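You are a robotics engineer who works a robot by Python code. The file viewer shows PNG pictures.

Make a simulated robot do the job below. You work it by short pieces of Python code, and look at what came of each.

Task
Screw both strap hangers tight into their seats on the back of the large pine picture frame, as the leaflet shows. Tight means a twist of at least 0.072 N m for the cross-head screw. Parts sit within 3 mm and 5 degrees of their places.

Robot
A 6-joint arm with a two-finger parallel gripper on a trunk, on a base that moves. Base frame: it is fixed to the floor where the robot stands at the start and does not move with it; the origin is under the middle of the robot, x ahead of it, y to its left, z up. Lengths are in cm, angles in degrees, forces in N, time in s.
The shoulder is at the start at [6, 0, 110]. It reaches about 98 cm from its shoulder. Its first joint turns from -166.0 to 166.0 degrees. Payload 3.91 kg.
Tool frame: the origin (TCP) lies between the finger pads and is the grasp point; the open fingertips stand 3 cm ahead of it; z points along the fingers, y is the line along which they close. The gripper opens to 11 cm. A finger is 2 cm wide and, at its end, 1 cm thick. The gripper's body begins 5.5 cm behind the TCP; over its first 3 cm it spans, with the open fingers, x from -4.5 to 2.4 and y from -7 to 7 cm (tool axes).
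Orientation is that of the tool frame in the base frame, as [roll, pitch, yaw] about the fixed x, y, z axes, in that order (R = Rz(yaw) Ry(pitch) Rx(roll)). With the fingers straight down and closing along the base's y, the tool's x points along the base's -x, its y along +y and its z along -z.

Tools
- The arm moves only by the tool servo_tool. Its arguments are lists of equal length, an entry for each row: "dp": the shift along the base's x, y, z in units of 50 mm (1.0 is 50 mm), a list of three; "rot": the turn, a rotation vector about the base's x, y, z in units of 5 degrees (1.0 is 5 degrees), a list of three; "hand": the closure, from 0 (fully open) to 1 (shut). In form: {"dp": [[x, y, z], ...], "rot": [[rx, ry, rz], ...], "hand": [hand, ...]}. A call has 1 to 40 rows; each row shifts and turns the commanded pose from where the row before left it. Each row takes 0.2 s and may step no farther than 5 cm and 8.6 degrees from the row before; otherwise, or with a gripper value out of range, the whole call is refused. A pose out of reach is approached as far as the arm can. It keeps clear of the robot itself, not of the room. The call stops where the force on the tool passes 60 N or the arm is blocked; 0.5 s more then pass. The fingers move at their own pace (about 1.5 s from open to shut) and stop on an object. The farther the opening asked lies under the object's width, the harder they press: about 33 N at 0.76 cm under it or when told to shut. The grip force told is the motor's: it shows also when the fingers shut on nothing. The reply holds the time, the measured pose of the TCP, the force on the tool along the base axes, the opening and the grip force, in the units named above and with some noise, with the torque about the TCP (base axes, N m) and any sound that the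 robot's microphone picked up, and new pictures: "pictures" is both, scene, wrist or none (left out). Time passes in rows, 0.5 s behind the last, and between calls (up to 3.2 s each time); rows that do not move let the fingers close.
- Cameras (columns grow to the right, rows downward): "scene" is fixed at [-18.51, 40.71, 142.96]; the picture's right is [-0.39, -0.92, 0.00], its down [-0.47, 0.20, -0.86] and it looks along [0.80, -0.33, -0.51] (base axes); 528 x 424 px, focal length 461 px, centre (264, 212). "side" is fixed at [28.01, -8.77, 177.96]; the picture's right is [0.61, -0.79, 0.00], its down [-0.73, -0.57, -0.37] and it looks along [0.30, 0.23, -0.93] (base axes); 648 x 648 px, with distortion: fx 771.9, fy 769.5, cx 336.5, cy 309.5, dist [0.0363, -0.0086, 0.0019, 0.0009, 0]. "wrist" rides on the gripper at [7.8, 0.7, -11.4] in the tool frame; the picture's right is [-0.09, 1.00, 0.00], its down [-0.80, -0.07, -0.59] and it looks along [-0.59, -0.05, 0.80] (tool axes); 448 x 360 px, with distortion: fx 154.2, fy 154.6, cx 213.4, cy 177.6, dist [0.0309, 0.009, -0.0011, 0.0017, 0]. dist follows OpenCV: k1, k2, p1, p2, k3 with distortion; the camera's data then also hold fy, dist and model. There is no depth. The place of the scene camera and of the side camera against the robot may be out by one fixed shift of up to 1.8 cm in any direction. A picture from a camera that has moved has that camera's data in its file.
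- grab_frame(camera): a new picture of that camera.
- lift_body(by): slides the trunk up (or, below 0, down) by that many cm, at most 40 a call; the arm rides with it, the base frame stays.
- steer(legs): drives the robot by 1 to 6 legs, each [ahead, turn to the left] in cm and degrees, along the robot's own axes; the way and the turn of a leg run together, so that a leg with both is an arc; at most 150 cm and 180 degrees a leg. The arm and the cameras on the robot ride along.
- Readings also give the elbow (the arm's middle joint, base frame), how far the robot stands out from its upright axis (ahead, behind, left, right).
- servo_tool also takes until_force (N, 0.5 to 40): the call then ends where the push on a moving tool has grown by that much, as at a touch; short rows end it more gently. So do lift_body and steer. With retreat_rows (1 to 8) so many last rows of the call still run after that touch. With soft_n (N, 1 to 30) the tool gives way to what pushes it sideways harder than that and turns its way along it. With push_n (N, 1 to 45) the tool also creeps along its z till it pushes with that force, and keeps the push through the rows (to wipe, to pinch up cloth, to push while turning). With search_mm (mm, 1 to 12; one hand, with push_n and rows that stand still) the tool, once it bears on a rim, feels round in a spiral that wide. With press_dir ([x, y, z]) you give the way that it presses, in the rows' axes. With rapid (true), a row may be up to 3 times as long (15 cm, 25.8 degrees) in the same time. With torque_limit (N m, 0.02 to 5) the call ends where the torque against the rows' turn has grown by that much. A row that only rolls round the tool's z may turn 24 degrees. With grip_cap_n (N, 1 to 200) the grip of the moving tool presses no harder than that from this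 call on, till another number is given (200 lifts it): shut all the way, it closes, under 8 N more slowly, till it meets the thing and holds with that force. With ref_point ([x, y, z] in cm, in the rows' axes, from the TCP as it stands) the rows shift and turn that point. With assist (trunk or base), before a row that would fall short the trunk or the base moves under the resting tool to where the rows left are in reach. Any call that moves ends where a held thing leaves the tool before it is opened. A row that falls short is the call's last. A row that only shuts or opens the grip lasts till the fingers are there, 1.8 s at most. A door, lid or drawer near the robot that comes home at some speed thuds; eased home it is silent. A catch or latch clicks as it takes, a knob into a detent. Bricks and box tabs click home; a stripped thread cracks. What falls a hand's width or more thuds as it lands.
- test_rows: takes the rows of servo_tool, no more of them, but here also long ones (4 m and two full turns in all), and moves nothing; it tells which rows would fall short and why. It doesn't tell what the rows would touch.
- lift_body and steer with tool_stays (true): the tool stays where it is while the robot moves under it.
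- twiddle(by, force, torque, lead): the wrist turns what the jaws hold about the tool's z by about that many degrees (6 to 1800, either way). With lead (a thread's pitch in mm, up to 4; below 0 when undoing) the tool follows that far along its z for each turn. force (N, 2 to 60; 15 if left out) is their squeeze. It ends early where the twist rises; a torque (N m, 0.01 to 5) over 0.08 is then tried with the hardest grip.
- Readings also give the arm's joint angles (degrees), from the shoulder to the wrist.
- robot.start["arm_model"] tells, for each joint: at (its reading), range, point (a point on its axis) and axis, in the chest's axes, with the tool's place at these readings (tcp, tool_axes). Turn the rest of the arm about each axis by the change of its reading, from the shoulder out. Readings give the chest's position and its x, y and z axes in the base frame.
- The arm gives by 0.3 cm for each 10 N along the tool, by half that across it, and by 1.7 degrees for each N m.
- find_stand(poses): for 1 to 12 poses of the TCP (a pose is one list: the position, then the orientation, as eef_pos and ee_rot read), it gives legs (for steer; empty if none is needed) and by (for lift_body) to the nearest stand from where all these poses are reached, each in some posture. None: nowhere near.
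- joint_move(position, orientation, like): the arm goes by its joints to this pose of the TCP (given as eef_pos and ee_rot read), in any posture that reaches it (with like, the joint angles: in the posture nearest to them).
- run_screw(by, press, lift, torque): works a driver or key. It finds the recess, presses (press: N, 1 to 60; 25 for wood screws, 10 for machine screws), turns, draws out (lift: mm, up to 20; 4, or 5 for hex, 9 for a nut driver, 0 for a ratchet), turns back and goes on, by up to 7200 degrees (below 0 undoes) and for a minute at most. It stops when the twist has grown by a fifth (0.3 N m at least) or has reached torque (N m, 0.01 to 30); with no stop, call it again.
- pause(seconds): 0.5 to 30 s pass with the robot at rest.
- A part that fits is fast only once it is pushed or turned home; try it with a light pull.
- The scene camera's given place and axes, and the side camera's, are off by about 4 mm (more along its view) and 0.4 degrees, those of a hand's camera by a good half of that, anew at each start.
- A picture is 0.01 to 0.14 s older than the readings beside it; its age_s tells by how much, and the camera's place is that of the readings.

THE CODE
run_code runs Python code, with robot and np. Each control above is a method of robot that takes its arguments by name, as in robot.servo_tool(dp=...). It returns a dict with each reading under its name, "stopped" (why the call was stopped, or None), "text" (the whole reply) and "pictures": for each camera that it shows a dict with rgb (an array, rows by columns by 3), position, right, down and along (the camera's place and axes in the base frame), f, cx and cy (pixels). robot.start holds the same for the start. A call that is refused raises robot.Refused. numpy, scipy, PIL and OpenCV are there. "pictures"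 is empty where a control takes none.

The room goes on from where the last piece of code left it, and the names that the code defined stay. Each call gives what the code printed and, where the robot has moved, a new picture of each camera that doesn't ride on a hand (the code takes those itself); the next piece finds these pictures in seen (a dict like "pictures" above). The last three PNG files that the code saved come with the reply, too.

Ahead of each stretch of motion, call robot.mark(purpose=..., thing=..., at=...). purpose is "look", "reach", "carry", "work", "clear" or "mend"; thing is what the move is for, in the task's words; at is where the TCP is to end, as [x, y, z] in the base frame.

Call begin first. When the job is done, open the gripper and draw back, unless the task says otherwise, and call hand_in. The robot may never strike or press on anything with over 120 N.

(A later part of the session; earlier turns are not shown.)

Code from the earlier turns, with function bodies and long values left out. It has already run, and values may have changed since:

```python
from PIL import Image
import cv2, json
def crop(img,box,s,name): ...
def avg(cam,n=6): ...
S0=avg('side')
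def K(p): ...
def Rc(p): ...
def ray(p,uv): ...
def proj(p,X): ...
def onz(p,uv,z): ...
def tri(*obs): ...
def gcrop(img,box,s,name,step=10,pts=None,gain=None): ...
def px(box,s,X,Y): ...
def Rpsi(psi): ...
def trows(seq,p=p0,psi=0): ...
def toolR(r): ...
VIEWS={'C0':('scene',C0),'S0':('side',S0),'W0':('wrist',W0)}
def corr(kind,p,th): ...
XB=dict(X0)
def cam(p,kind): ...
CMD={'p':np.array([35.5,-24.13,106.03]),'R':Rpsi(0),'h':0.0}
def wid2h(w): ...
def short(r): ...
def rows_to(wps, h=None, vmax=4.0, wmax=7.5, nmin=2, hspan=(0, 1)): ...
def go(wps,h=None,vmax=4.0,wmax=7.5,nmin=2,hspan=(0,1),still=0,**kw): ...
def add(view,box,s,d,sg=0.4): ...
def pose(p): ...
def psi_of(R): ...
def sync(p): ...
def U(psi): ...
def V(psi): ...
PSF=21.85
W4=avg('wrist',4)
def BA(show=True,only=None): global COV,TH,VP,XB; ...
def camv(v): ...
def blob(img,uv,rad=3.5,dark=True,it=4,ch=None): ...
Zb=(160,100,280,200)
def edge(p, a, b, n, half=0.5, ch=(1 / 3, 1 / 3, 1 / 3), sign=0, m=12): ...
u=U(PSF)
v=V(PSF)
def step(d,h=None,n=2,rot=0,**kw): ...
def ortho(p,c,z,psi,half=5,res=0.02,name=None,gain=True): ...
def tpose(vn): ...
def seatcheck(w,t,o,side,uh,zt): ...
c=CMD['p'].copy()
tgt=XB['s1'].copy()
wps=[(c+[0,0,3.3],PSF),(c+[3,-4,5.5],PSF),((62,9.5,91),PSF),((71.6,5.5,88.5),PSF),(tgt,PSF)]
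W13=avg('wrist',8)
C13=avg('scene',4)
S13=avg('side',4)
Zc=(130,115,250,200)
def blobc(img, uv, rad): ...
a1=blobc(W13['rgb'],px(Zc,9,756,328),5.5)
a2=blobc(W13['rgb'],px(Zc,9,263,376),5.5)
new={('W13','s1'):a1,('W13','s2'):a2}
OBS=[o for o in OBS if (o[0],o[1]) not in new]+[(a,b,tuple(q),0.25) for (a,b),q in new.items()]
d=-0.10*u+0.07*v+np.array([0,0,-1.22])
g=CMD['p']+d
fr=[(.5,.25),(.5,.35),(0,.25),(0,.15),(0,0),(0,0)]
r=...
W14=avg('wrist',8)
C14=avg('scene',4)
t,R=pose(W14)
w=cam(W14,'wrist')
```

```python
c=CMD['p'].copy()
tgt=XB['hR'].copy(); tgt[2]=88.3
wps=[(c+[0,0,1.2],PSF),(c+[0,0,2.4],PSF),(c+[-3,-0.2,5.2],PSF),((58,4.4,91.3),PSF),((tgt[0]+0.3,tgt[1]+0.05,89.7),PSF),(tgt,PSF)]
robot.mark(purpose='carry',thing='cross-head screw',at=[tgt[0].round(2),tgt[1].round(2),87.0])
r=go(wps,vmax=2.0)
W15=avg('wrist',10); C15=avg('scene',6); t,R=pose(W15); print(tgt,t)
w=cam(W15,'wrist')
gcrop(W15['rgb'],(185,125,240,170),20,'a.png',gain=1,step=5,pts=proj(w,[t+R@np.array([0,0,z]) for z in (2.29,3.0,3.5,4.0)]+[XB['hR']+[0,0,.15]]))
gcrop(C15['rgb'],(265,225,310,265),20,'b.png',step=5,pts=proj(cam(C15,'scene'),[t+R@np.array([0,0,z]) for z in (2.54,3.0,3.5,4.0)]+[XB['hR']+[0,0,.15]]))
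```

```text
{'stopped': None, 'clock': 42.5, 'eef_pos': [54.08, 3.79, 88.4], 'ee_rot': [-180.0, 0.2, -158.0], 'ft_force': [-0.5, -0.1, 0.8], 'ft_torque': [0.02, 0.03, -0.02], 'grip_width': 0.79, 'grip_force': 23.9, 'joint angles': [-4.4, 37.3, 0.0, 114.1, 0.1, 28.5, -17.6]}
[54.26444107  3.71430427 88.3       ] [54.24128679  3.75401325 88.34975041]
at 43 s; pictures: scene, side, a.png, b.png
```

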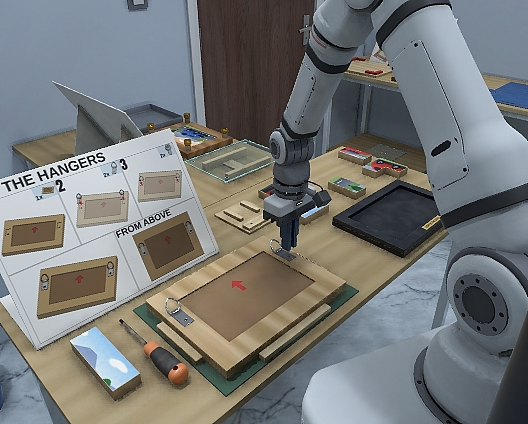

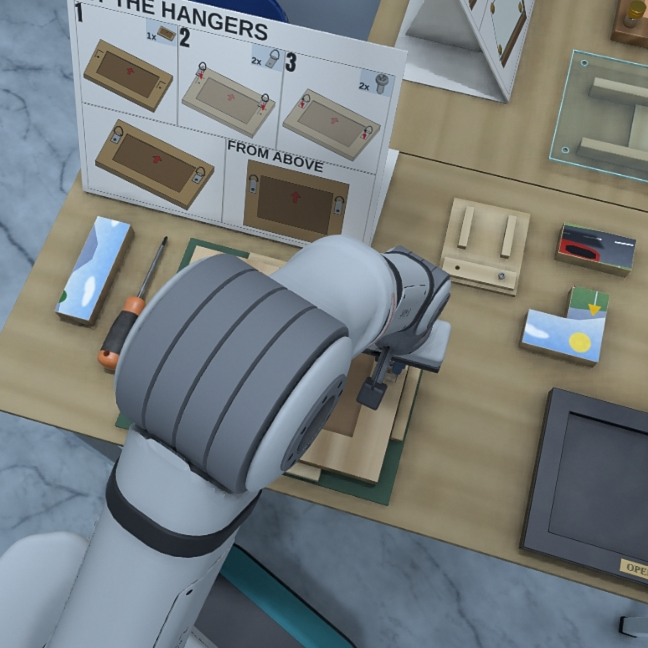

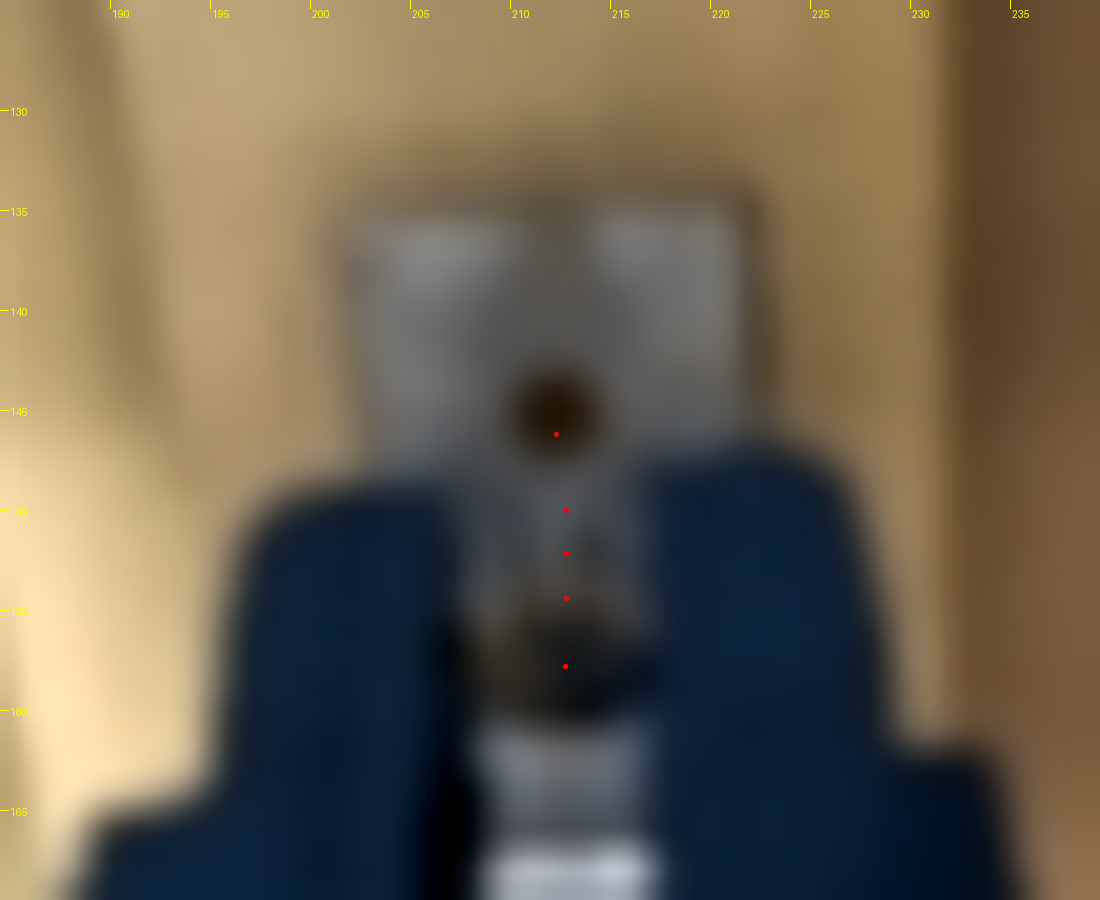

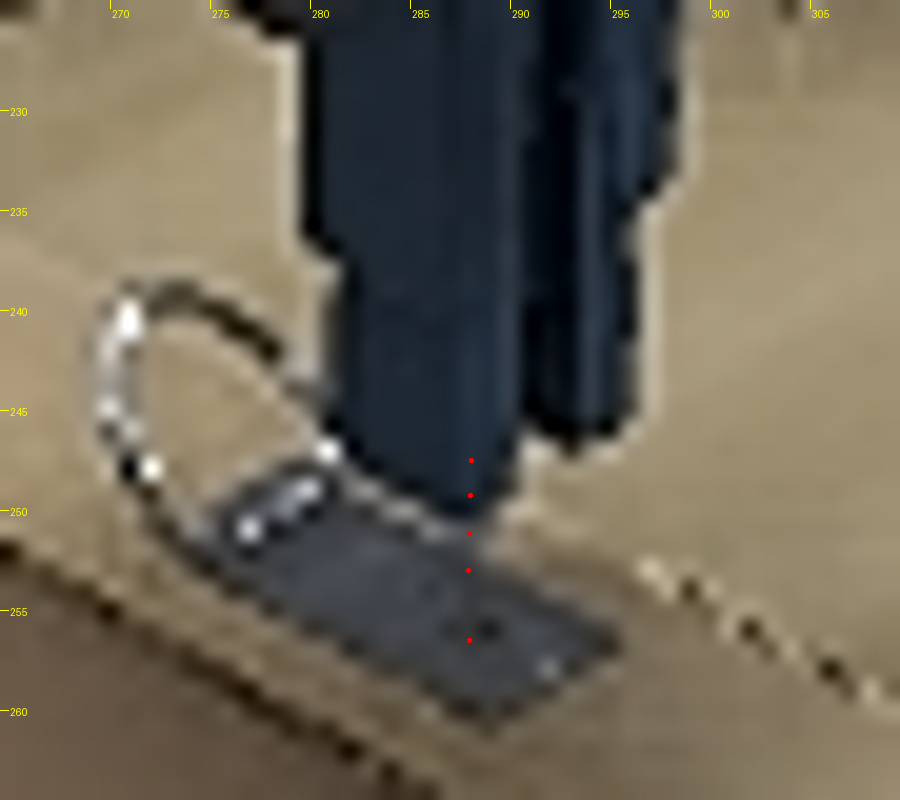

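```python
ui=blob(W15['rgb'],(212.2,145.2),3.2); print(ui)
for z in (83.23,83.32,83.4):
    I=onz(w,ui,z); print(z,'hole in tool',(R.T@(I-t)).round(3))
oR=XB['hR'].copy(); oR[2]=XB['fTL'][2]
def framepos(W,o,side):
    w=cam(W,'wrist'); t,R=pose(W)
    ei=edge(w,o-6*u+2.2*v*side,o-1.5*u+2.2*v*side,v,sign=-side); eo=edge(w,o-6*u-2.2*v*side,o-1.5*u-2.2*v*side,v,sign=side); ef=edge(w,o+5.7*u+6*v*side,o+5.7*u+12*v*side,u,sign=1)
    T=t+R@np.array([0,0,t[2]-o[2]])
    print('inner',ei,'outer',eo,'far',ef,'axis minus insert: u',round((T-o)@u-ef[2],3),'v',round((T-o)@v-(ei[2]+eo[2])/2,3))
framepos(W15,oR,1)
w4=camv('W4'); print(edge(w4,oR-6*u+2.2*v,oR-1.5*u+2.2*v,v,sign=-1),edge(w4,oR-6*u-2.2*v,oR-1.5*u-2.2*v,v,sign=1),edge(w4,oR+5.7*u+6*v,oR+5.7*u+12*v,u,sign=1),(onz(w4,blob(W4['rgb'],px(Zb,9,478,316),4),83.23)-oR)@np.c_[u,v])
gcrop(W15['rgb'],(200,138,226,166),35,'a.png',gain=1,step=5)
```

```text
[212.21889224 145.18088622]
83.23 hole in tool [ 0.054 -0.072  5.12 ]
83.32 hole in tool [ 0.095 -0.068  5.03 ]
83.4 hole in tool [ 0.132 -0.064  4.95 ]
inner [0.002 0.003 0.002] outer [0.057 0.068 0.06 ] far [-0.208 -0.209 -0.209] axis minus insert: u 0.204 v 0.031
[-0.026 -0.011 -0.02 ] [-0.009 -0.002 -0.006] [-0.028 -0.04  -0.036] [0.0072777  0.00262841]
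at 43 s; pictures: a.png
```

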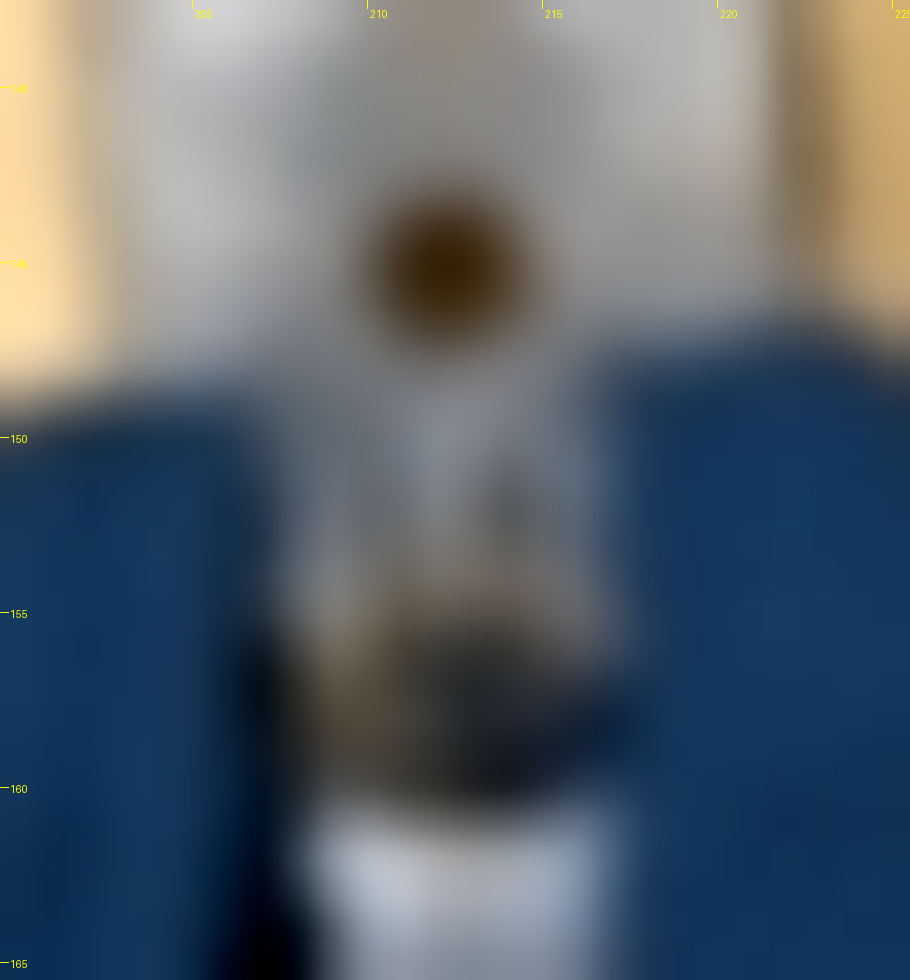

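```python
lat=(-0.06*u-0.03*v)/5
zs=[-0.3,-0.3,-0.2,-0.15]+[-0.07]*16; n=len(zs)
dp=[[lat[0]/2*(i<2),lat[1]/2*(i<2),z/5] for i,z in enumerate(zs)]
robot.mark(purpose='carry',thing='cross-head screw',at=[54.2,3.67,86.8])
r=robot.servo_tool(dp=dp,rot=[[0,0,0]]*n,hand=[1.0]*n,until_force=2); short(r)
W16=avg('wrist',10); C16=avg('scene',6); t,R=pose(W16); CMD['p']=CMD['p']+lat*5; CMD['p'][2]=t[2]; print(t)
w=cam(W16,'wrist'); framepos(W16,oR,1)
gcrop(W16['rgb'],(195,135,231,166),30,'a.png',gain=1,step=5,pts=proj(w,[t+R@np.array([0,0,z]) for z in (2.29,3.0,3.5)]))
gcrop(C16['rgb'],(265,225,310,265),20,'b.png',step=5)
```

```text
{'stopped': "stopped in row 18: the force on the tool changed by as much as was asked; the commanded pose now lies on the row's line, as far along as the tool got", 'clock': 46.6, 'eef_pos': [54.16, 3.67, 86.34], 'ee_rot': [179.9, 0.1, -158.0], 'ft_force': [-2.0, 0.5, -0.6], 'ft_torque': [0.02, 0.06, 0.0], 'grip_width': 0.79, 'grip_force': 24.2, 'joint angles': [-4.3, 39.6, 0.0, 113.9, 0.1, 26.5, -17.8]}
[54.26951924  3.66833208 86.53291366]
inner [-0.064 -0.045 -0.058] outer [-0.085 -0.063 -0.079] far [0.139 0.129 0.133] axis minus insert: u -0.147 v 0.034
at 47 s; pictures: scene, side, a.png, b.png
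```

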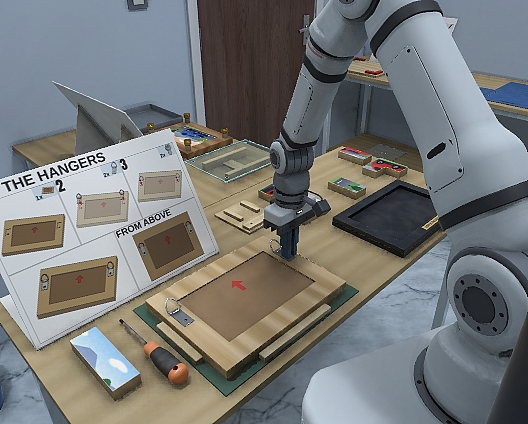

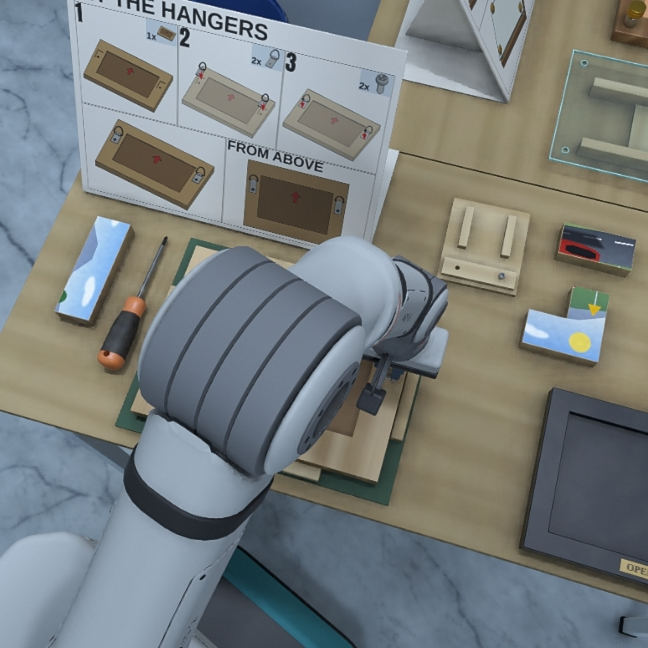

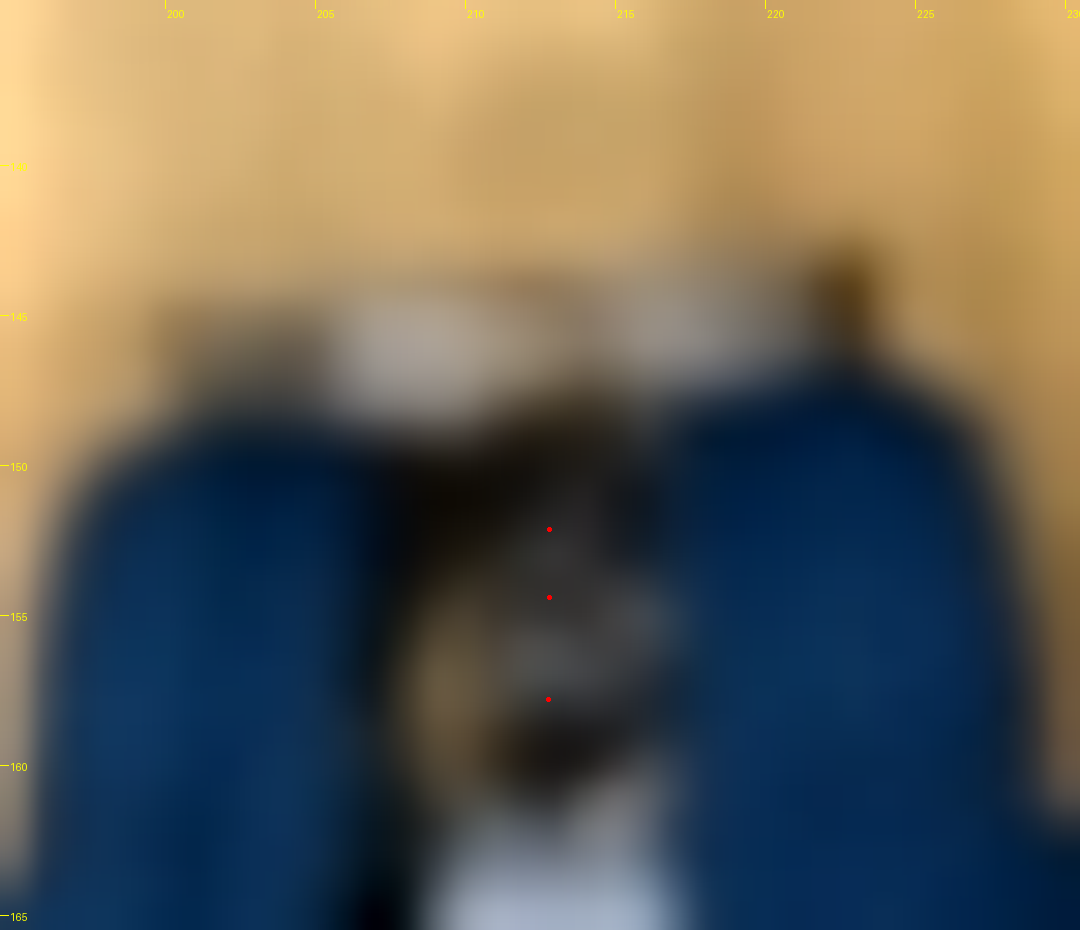

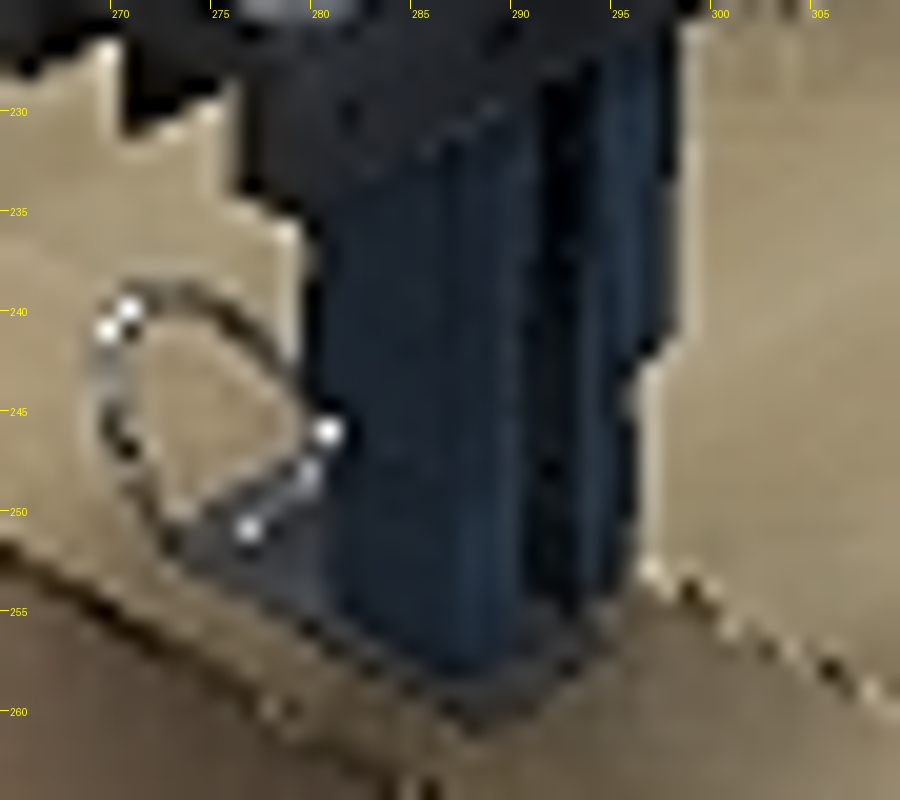

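```python
r=robot.pause(seconds=1.0); print(r['text'])
S16=avg('side',4)
gcrop(S16['rgb'],(365,345,425,400),16,'b.png',step=5,gain=1)
ims=[]
for W in (W14,W15,W16):
    a=W['rgb'][138:170,200:226]; a=np.clip((a/110.)**0.9*255,0,255).astype(np.uint8); ims.append(cv2.resize(a,None,fx=16,fy=16,interpolation=cv2.INTER_CUBIC))
Image.fromarray(np.hstack(ims)).save('a.png')
```

```text
clock: 47.6
eef_pos: [54.17, 3.67, 86.35]
ee_rot: [179.9, 0.1, -158.0]
ft_force: [-3.5, 0.8, -1.8]
mean force: [-2.55, 0.81, -0.89]
ft_torque: [0.03, 0.07, 0.0]
grip_width: 0.79
grip_force: 24.8
joint angles: [-4.3, 39.7, 0.0, 113.9, 0.2, 26.5, -17.9]
elbow: [34.37, 1.93, 138.3]
trunk travel left (down, up): [-52.5, 8.5]
robot x, y, heading: [-0.04, 0.24, 0.2]
stands out: [59.1, 26.0, 26.3, 26.3]
chest position: [0.01, 0.06, 110.1]
chest axes: [[1.0, 0.0001, 0.0], [-0.0001, 1.0, -0.0001], [0.0, 0.0001, 1.0]]
at 48 s; pictures: scene, side, b.png, a.png
```

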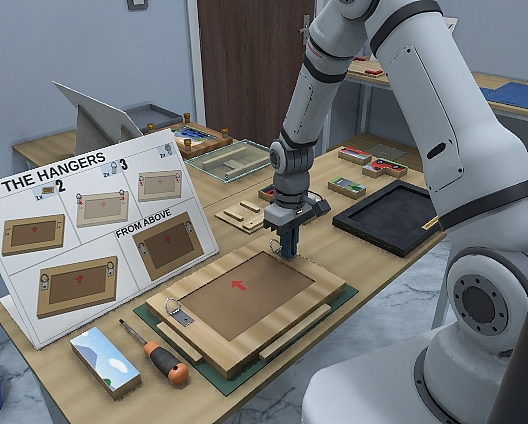

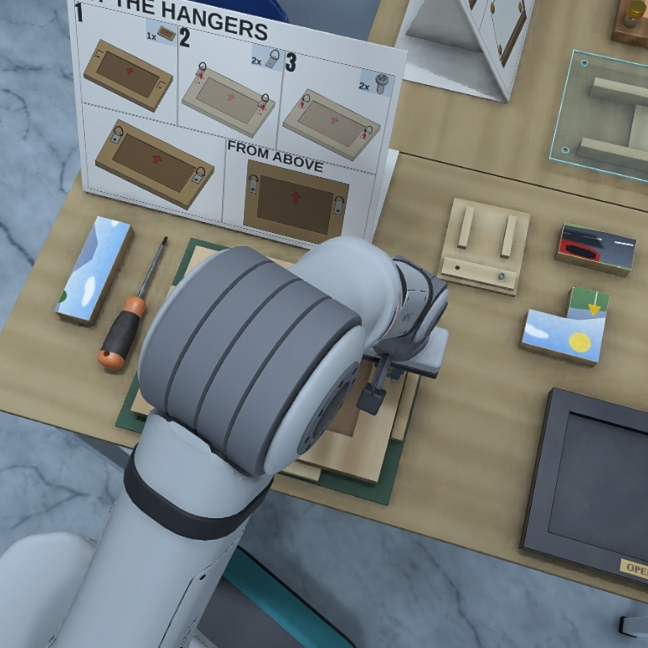

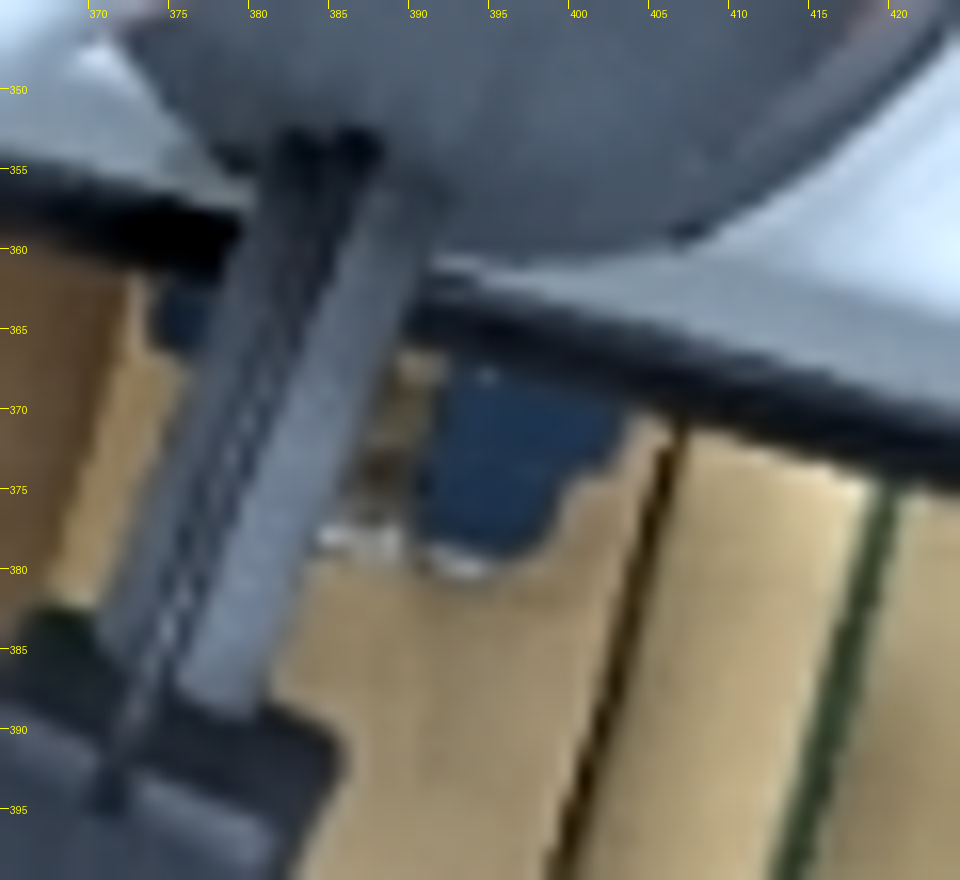

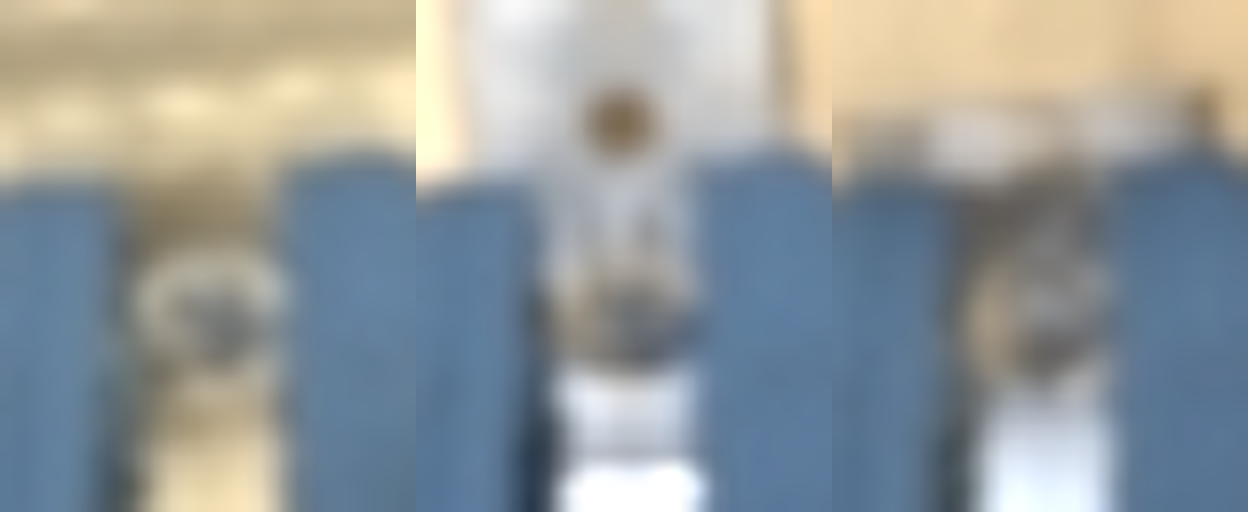

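```python
robot.mark(purpose='work',thing='cross-head screw',at=[54.18,3.68,86.3])
dp=[[-0.04/5,0.012/5,0]]+[[0,0,0]]*9
rot=[[0,0,0]]*2+[[0,0,-15/5]]*6+[[0,0,0]]*2
r=robot.servo_tool(dp=dp,rot=rot,hand=[1.0]*10,push_n=3); print(r['text'])
CMD['psi']-=90
W17=avg('wrist',8); C17=avg('scene',4); t,R=pose(W17); print(t,psi_of(R))
gcrop(W17['rgb'],(170,120,260,200),11,'a.png',gain=1,step=5,pts=proj(cam(W17,'wrist'),[t+R@np.array([0,0,z]) for z in (2.29,3.0)]))
gcrop(C17['rgb'],(265,225,310,265),20,'b.png',step=5)
```

```text
clock: 49.9
eef_pos: [54.22, 3.74, 86.44]
ee_rot: [179.6, 0.0, 112.2]
ft_force: [0.4, 5.4, 5.2]
mean force: [0.38, 5.32, 2.81]
ft_torque: [0.14, -0.02, 0.01]
grip_width: 0.79
grip_force: 24.1
joint angles: [-4.3, 39.7, 0.0, 114.0, 0.3, 26.1, 72.0]
elbow: [34.37, 1.93, 138.3]
joints allow a turn about the tool's z of: [100.0, -240.0]
trunk travel left (down, up): [-52.5, 8.5]
robot x, y, heading: [-0.04, 0.24, 0.2]
stands out: [60.3, 26.0, 26.3, 26.3]
chest position: [-0.0, 0.09, 110.11]
chest axes: [[1.0, 0.0001, 0.0001], [-0.0001, 1.0, -0.0004], [-0.0001, 0.0004, 1.0]]
[54.20877694  3.69975174 86.28513844] -67.83290887430255
at 50 s; pictures: scene, side, a.png, b.png
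```

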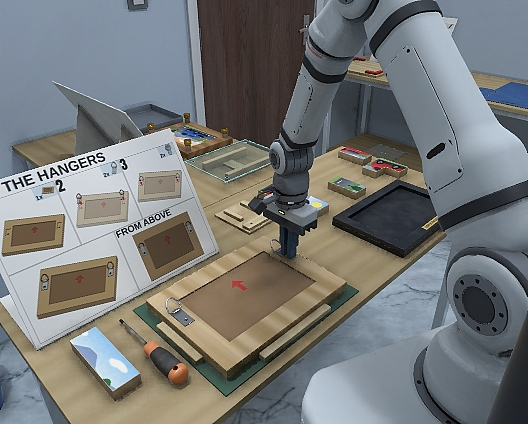

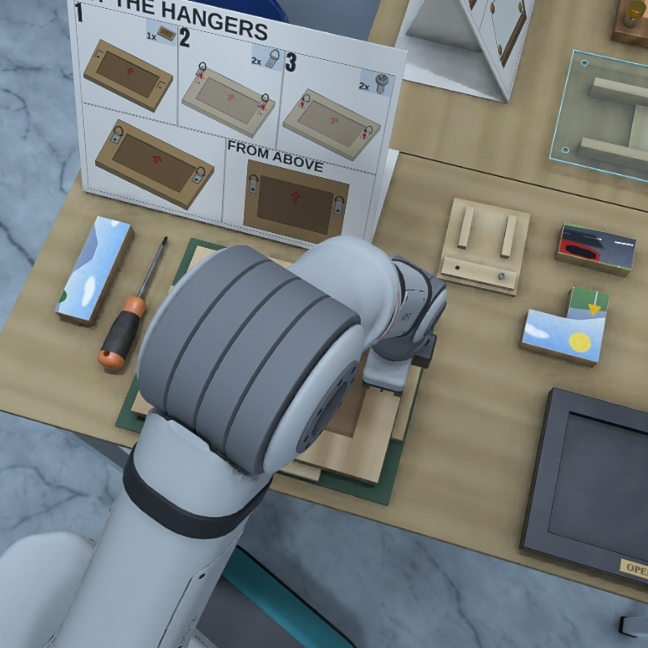

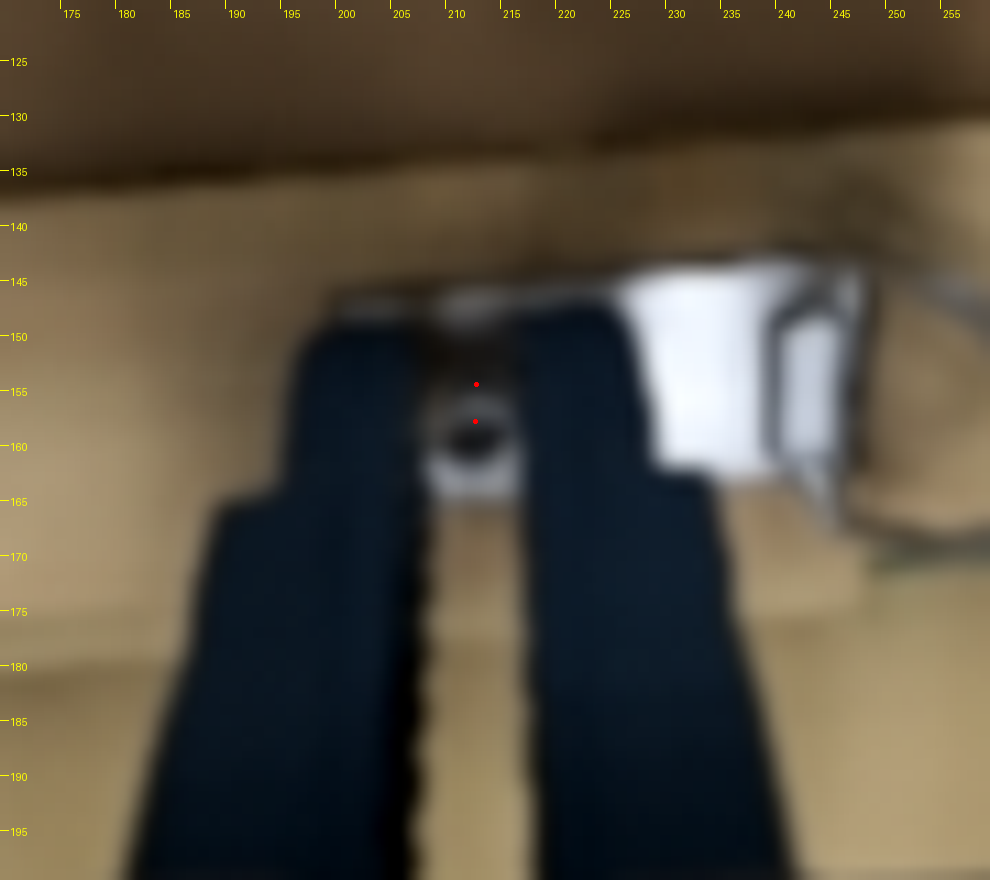

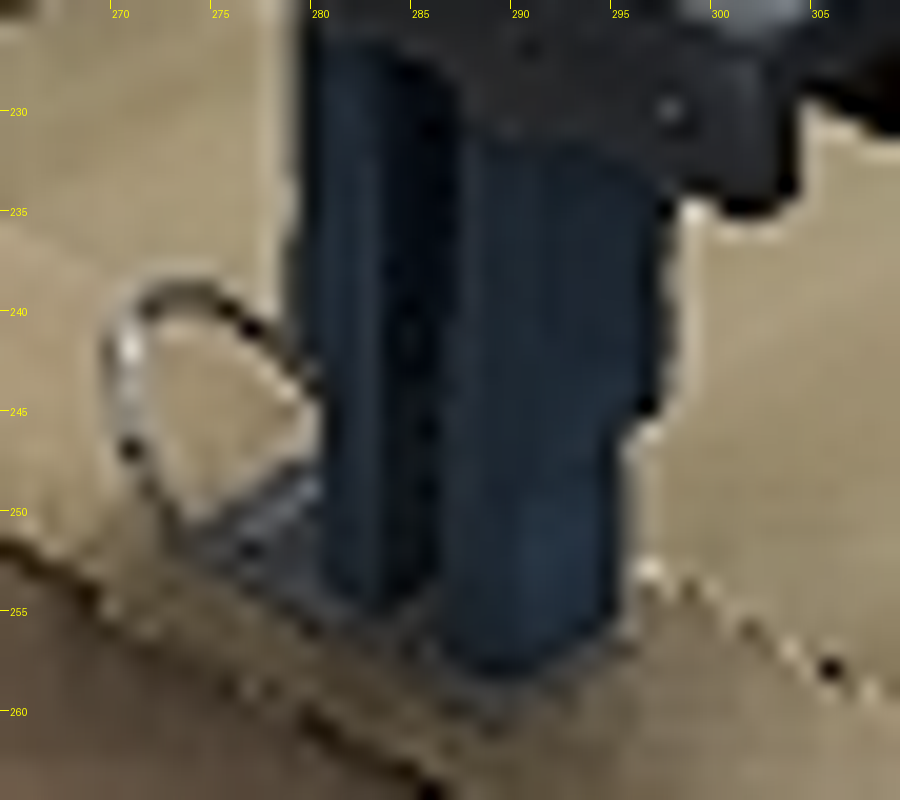

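```python
r=robot.servo_tool(dp=[[0.04/5,0.04/5,0.16/5],[0,0,0],[0,0,0],[0,0,0]],rot=[[0,0,0]]*4,hand=[1.0]*4); print(r['text'])
W18=avg('wrist',8); t,R=pose(W18); print(t,psi_of(R))
gcrop(W18['rgb'],(195,135,231,170),28,'a.png',gain=1,step=5,pts=proj(cam(W18,'wrist'),[t+R@np.array([0,0,z]) for z in (2.29,3.0)]))
```

```text
clock: 50.8
eef_pos: [54.23, 3.74, 86.44]
ee_rot: [179.9, 0.0, 112.1]
ft_force: [-0.5, 2.6, 0.1]
mean force: [-0.46, 2.99, 0.43]
ft_torque: [0.1, -0.01, 0.01]
grip_width: 0.79
grip_force: 24.4
joint angles: [-4.4, 39.7, 0.0, 113.9, 0.0, 26.2, 72.3]
elbow: [34.64, 2.08, 138.37]
joints allow a turn about the tool's z of: [100.0, -240.0]
trunk travel left (down, up): [-52.5, 8.5]
robot x, y, heading: [-0.04, 0.24, 0.2]
stands out: [60.3, 26.0, 26.3, 26.3]
chest position: [0.03, 0.08, 110.1]
chest axes: [[1.0, 0.0001, -0.0001], [-0.0001, 1.0, -0.0003], [0.0001, 0.0003, 1.0]]
[54.22591793  3.69800411 86.28468408] -67.83267497284456
at 51 s; pictures: scene, side, a.png
```

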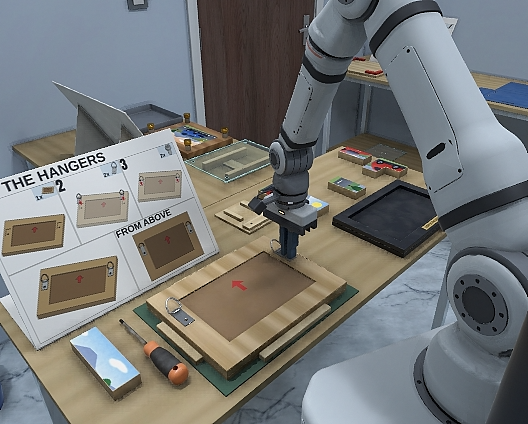

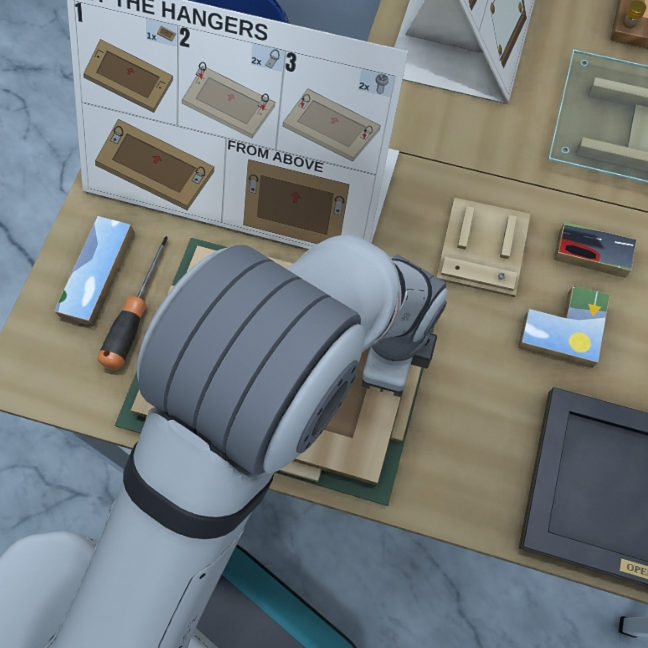

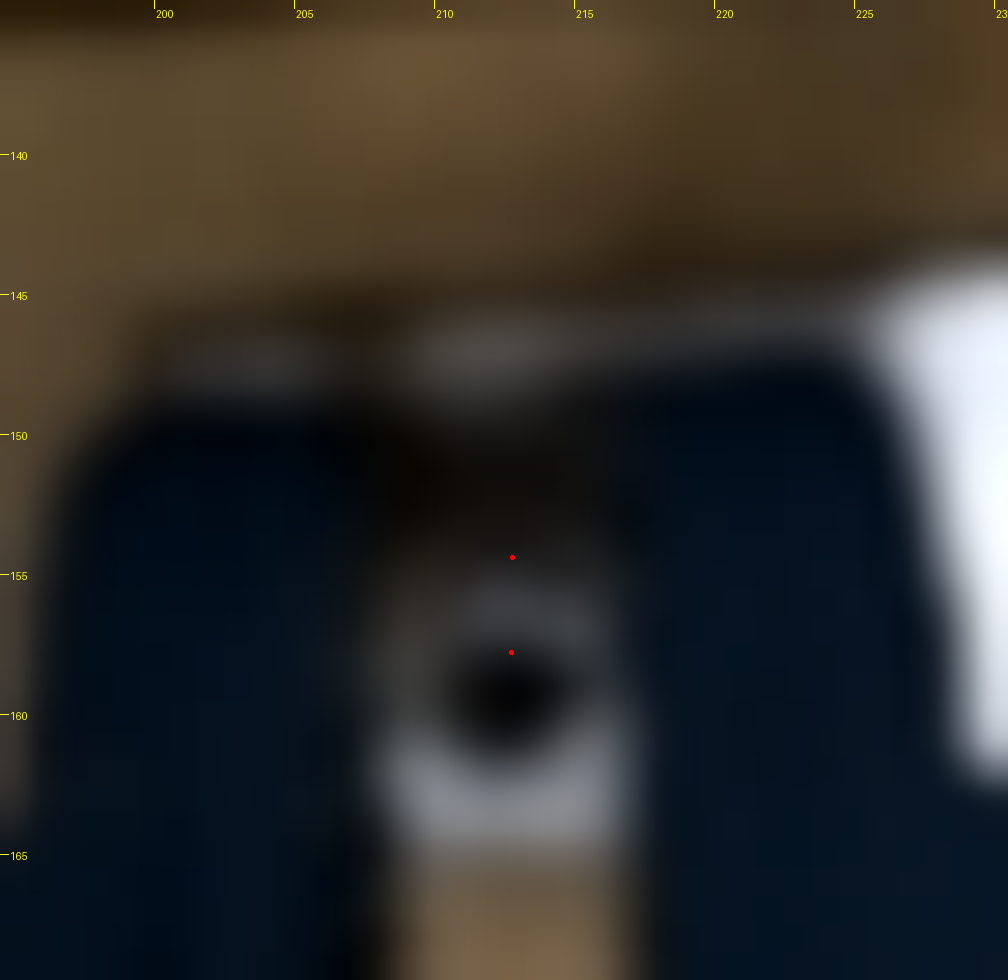

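```python
robot.mark(purpose='work',thing='cross-head screw',at=[54.22,3.72,86.2])
r=robot.twiddle(by=1080,force=15,lead=0.6); print(r['text'])
W19=avg('wrist',8); C19=avg('scene',4); t,R=pose(W19); print(t,psi_of(R))
gcrop(W19['rgb'],(180,130,250,185),15,'a.png',gain=1,step=5,pts=proj(cam(W19,'wrist'),[t+R@np.array([0,0,z]) for z in (2.29,3.0)]))
gcrop(C19['rgb'],(265,225,310,265),20,'b.png',step=5)
```

```text
clock: 111.3
eef_pos: [54.14, 3.68, 86.3]
ee_rot: [-179.5, 0.2, 111.2]
ft_force: [-0.7, -0.4, 0.1]
mean force: [-0.26, 0.16, -0.3]
ft_torque: [0.01, 0.01, 0.01]
grip_width: 1.49
grip_force: 0.1
joint angles: [-4.5, 40.1, 0.0, 113.4, -0.9, 27.0, 74.2]
elbow: [34.71, 2.3, 137.85]
trunk travel left (down, up): [-52.5, 8.5]
robot x, y, heading: [-0.04, 0.24, 0.2]
stands out: [60.4, 26.0, 26.3, 26.3]
chest position: [0.03, 0.05, 110.1]
chest axes: [[1.0, 0.0001, -0.0002], [-0.0001, 1.0, 0.0], [0.0002, 0.0, 1.0]]
fingers rolled: 1080.0
strokes: 7
[54.26755543  3.68432069 86.25657597] -68.86801633061084
at 111 s; pictures: scene, side, a.png, b.png
```

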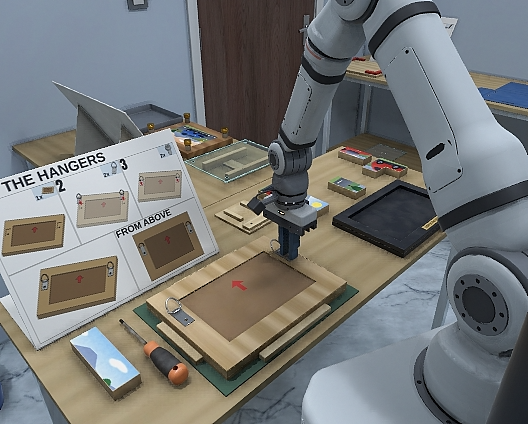

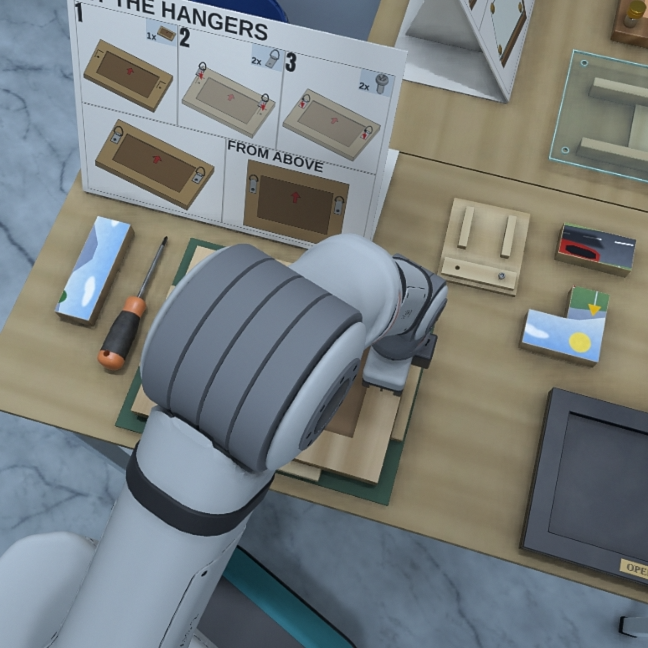

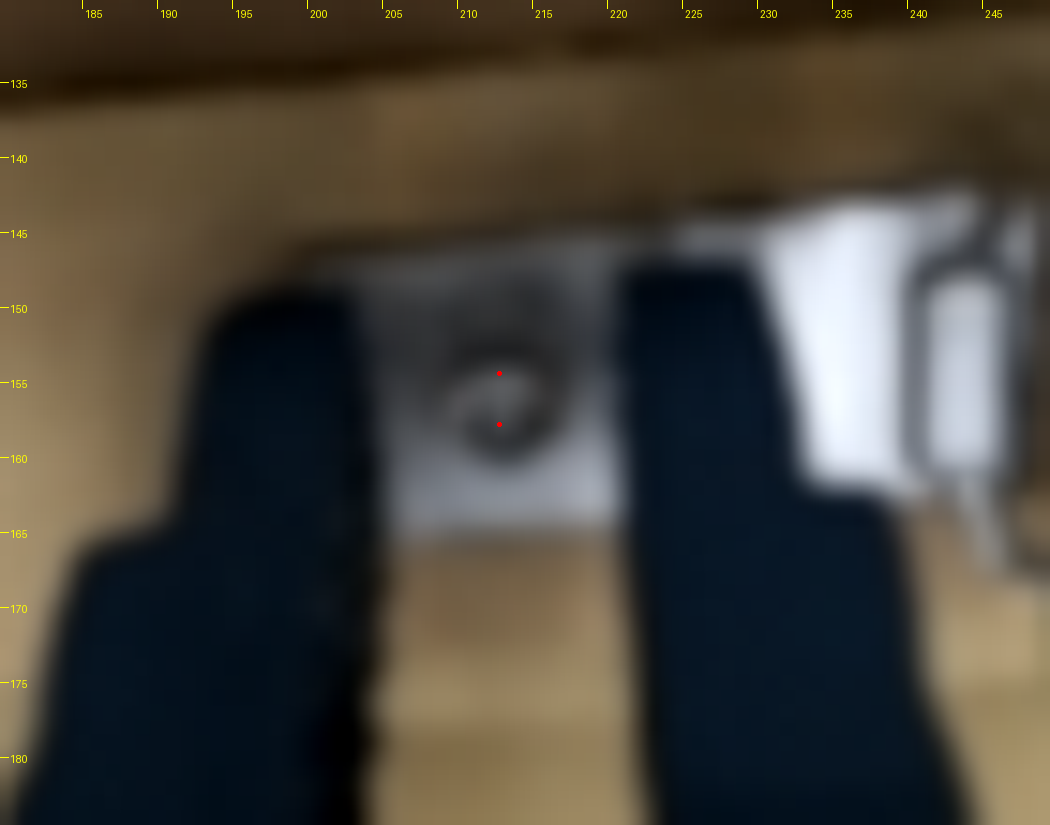

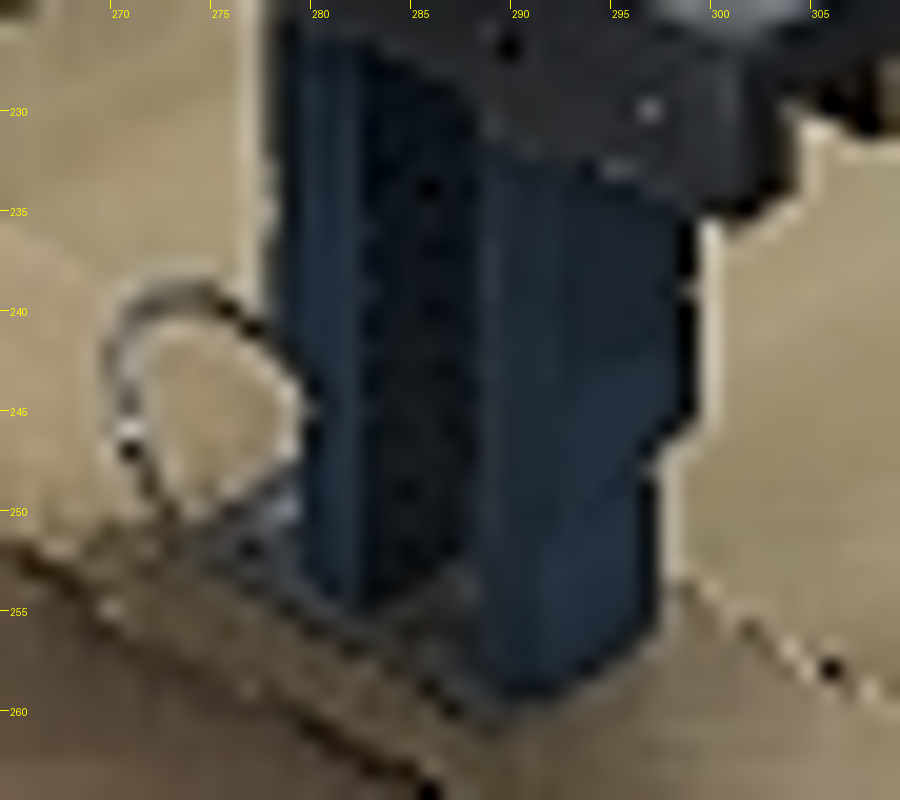

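```python
def railv(W,o,side=1):
    w=cam(W,'wrist'); out=[]
    for a,b in ((-8,-3.5),(2.2,5.0)):
        out.append((edge(w,o+a*u+2.2*v*side,o+b*u+2.2*v*side,v,sign=-side)[2],edge(w,o+a*u-2.2*v*side,o+b*u-2.2*v*side,v,0.35)[2]))
    return out
for nm,W in (('17',W17),('18',W18),('19',W19)):
    w=cam(W,'wrist'); print(nm,pose(W)[0].round(2),railv(W,oR),'far',edge(w,oR+5.7*u+4*v,oR+5.7*u+9*v,u,sign=1),'near',edge(w,oR-9.5*u+4*v,oR-9.5*u+9*v,u,sign=-1))
ims=[]
for W in (W18,W19):
    a=W['rgb'][140:170,198:228]; a=np.clip((a/130.)**0.8*255,0,255).astype(np.uint8); ims.append(cv2.resize(a,None,fx=20,fy=20,interpolation=cv2.INTER_CUBIC))
Image.fromarray(np.hstack(ims)).save('a.png')
crop(W19['rgb'],(0,0,448,230),2.8,'b.png')
print(W18['rgb'][148:168,212].mean(1).round(0)); print(W19['rgb'][148:168,213].mean(1).round(0))
```

```text
17 [54.21  3.7  86.29] [(np.float64(-0.078), np.float64(-0.05)), (np.float64(-0.075), np.float64(-0.242))] far [-0.158 -0.159 -0.158] near [-0.103 -0.1   -0.101]
18 [54.23  3.7  86.28] [(np.float64(-0.084), np.float64(-0.056)), (np.float64(-0.079), np.float64(-0.24))] far [-0.152 -0.154 -0.153] near [-0.1   -0.095 -0.096]
19 [54.27  3.68 86.26] [(np.float64(-0.08), np.float64(-0.093)), (np.float64(-0.074), np.float64(-0.252))] far [-0.067 -0.07  -0.067] near [-0.167 -0.157 -0.161]
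[ 78.  61.  48.  41.  41.  43.  48.  62.  77.  73.  53.  39.  41.  58.  96. 128. 130. 109.  98.  99.]
[ 77.  71.  69.  67.  60.  56.  75.  99. 100.  92.  82.  73.  85. 116. 137. 142. 132. 108.  95.  98.]
at 111 s; pictures: a.png, b.png
```

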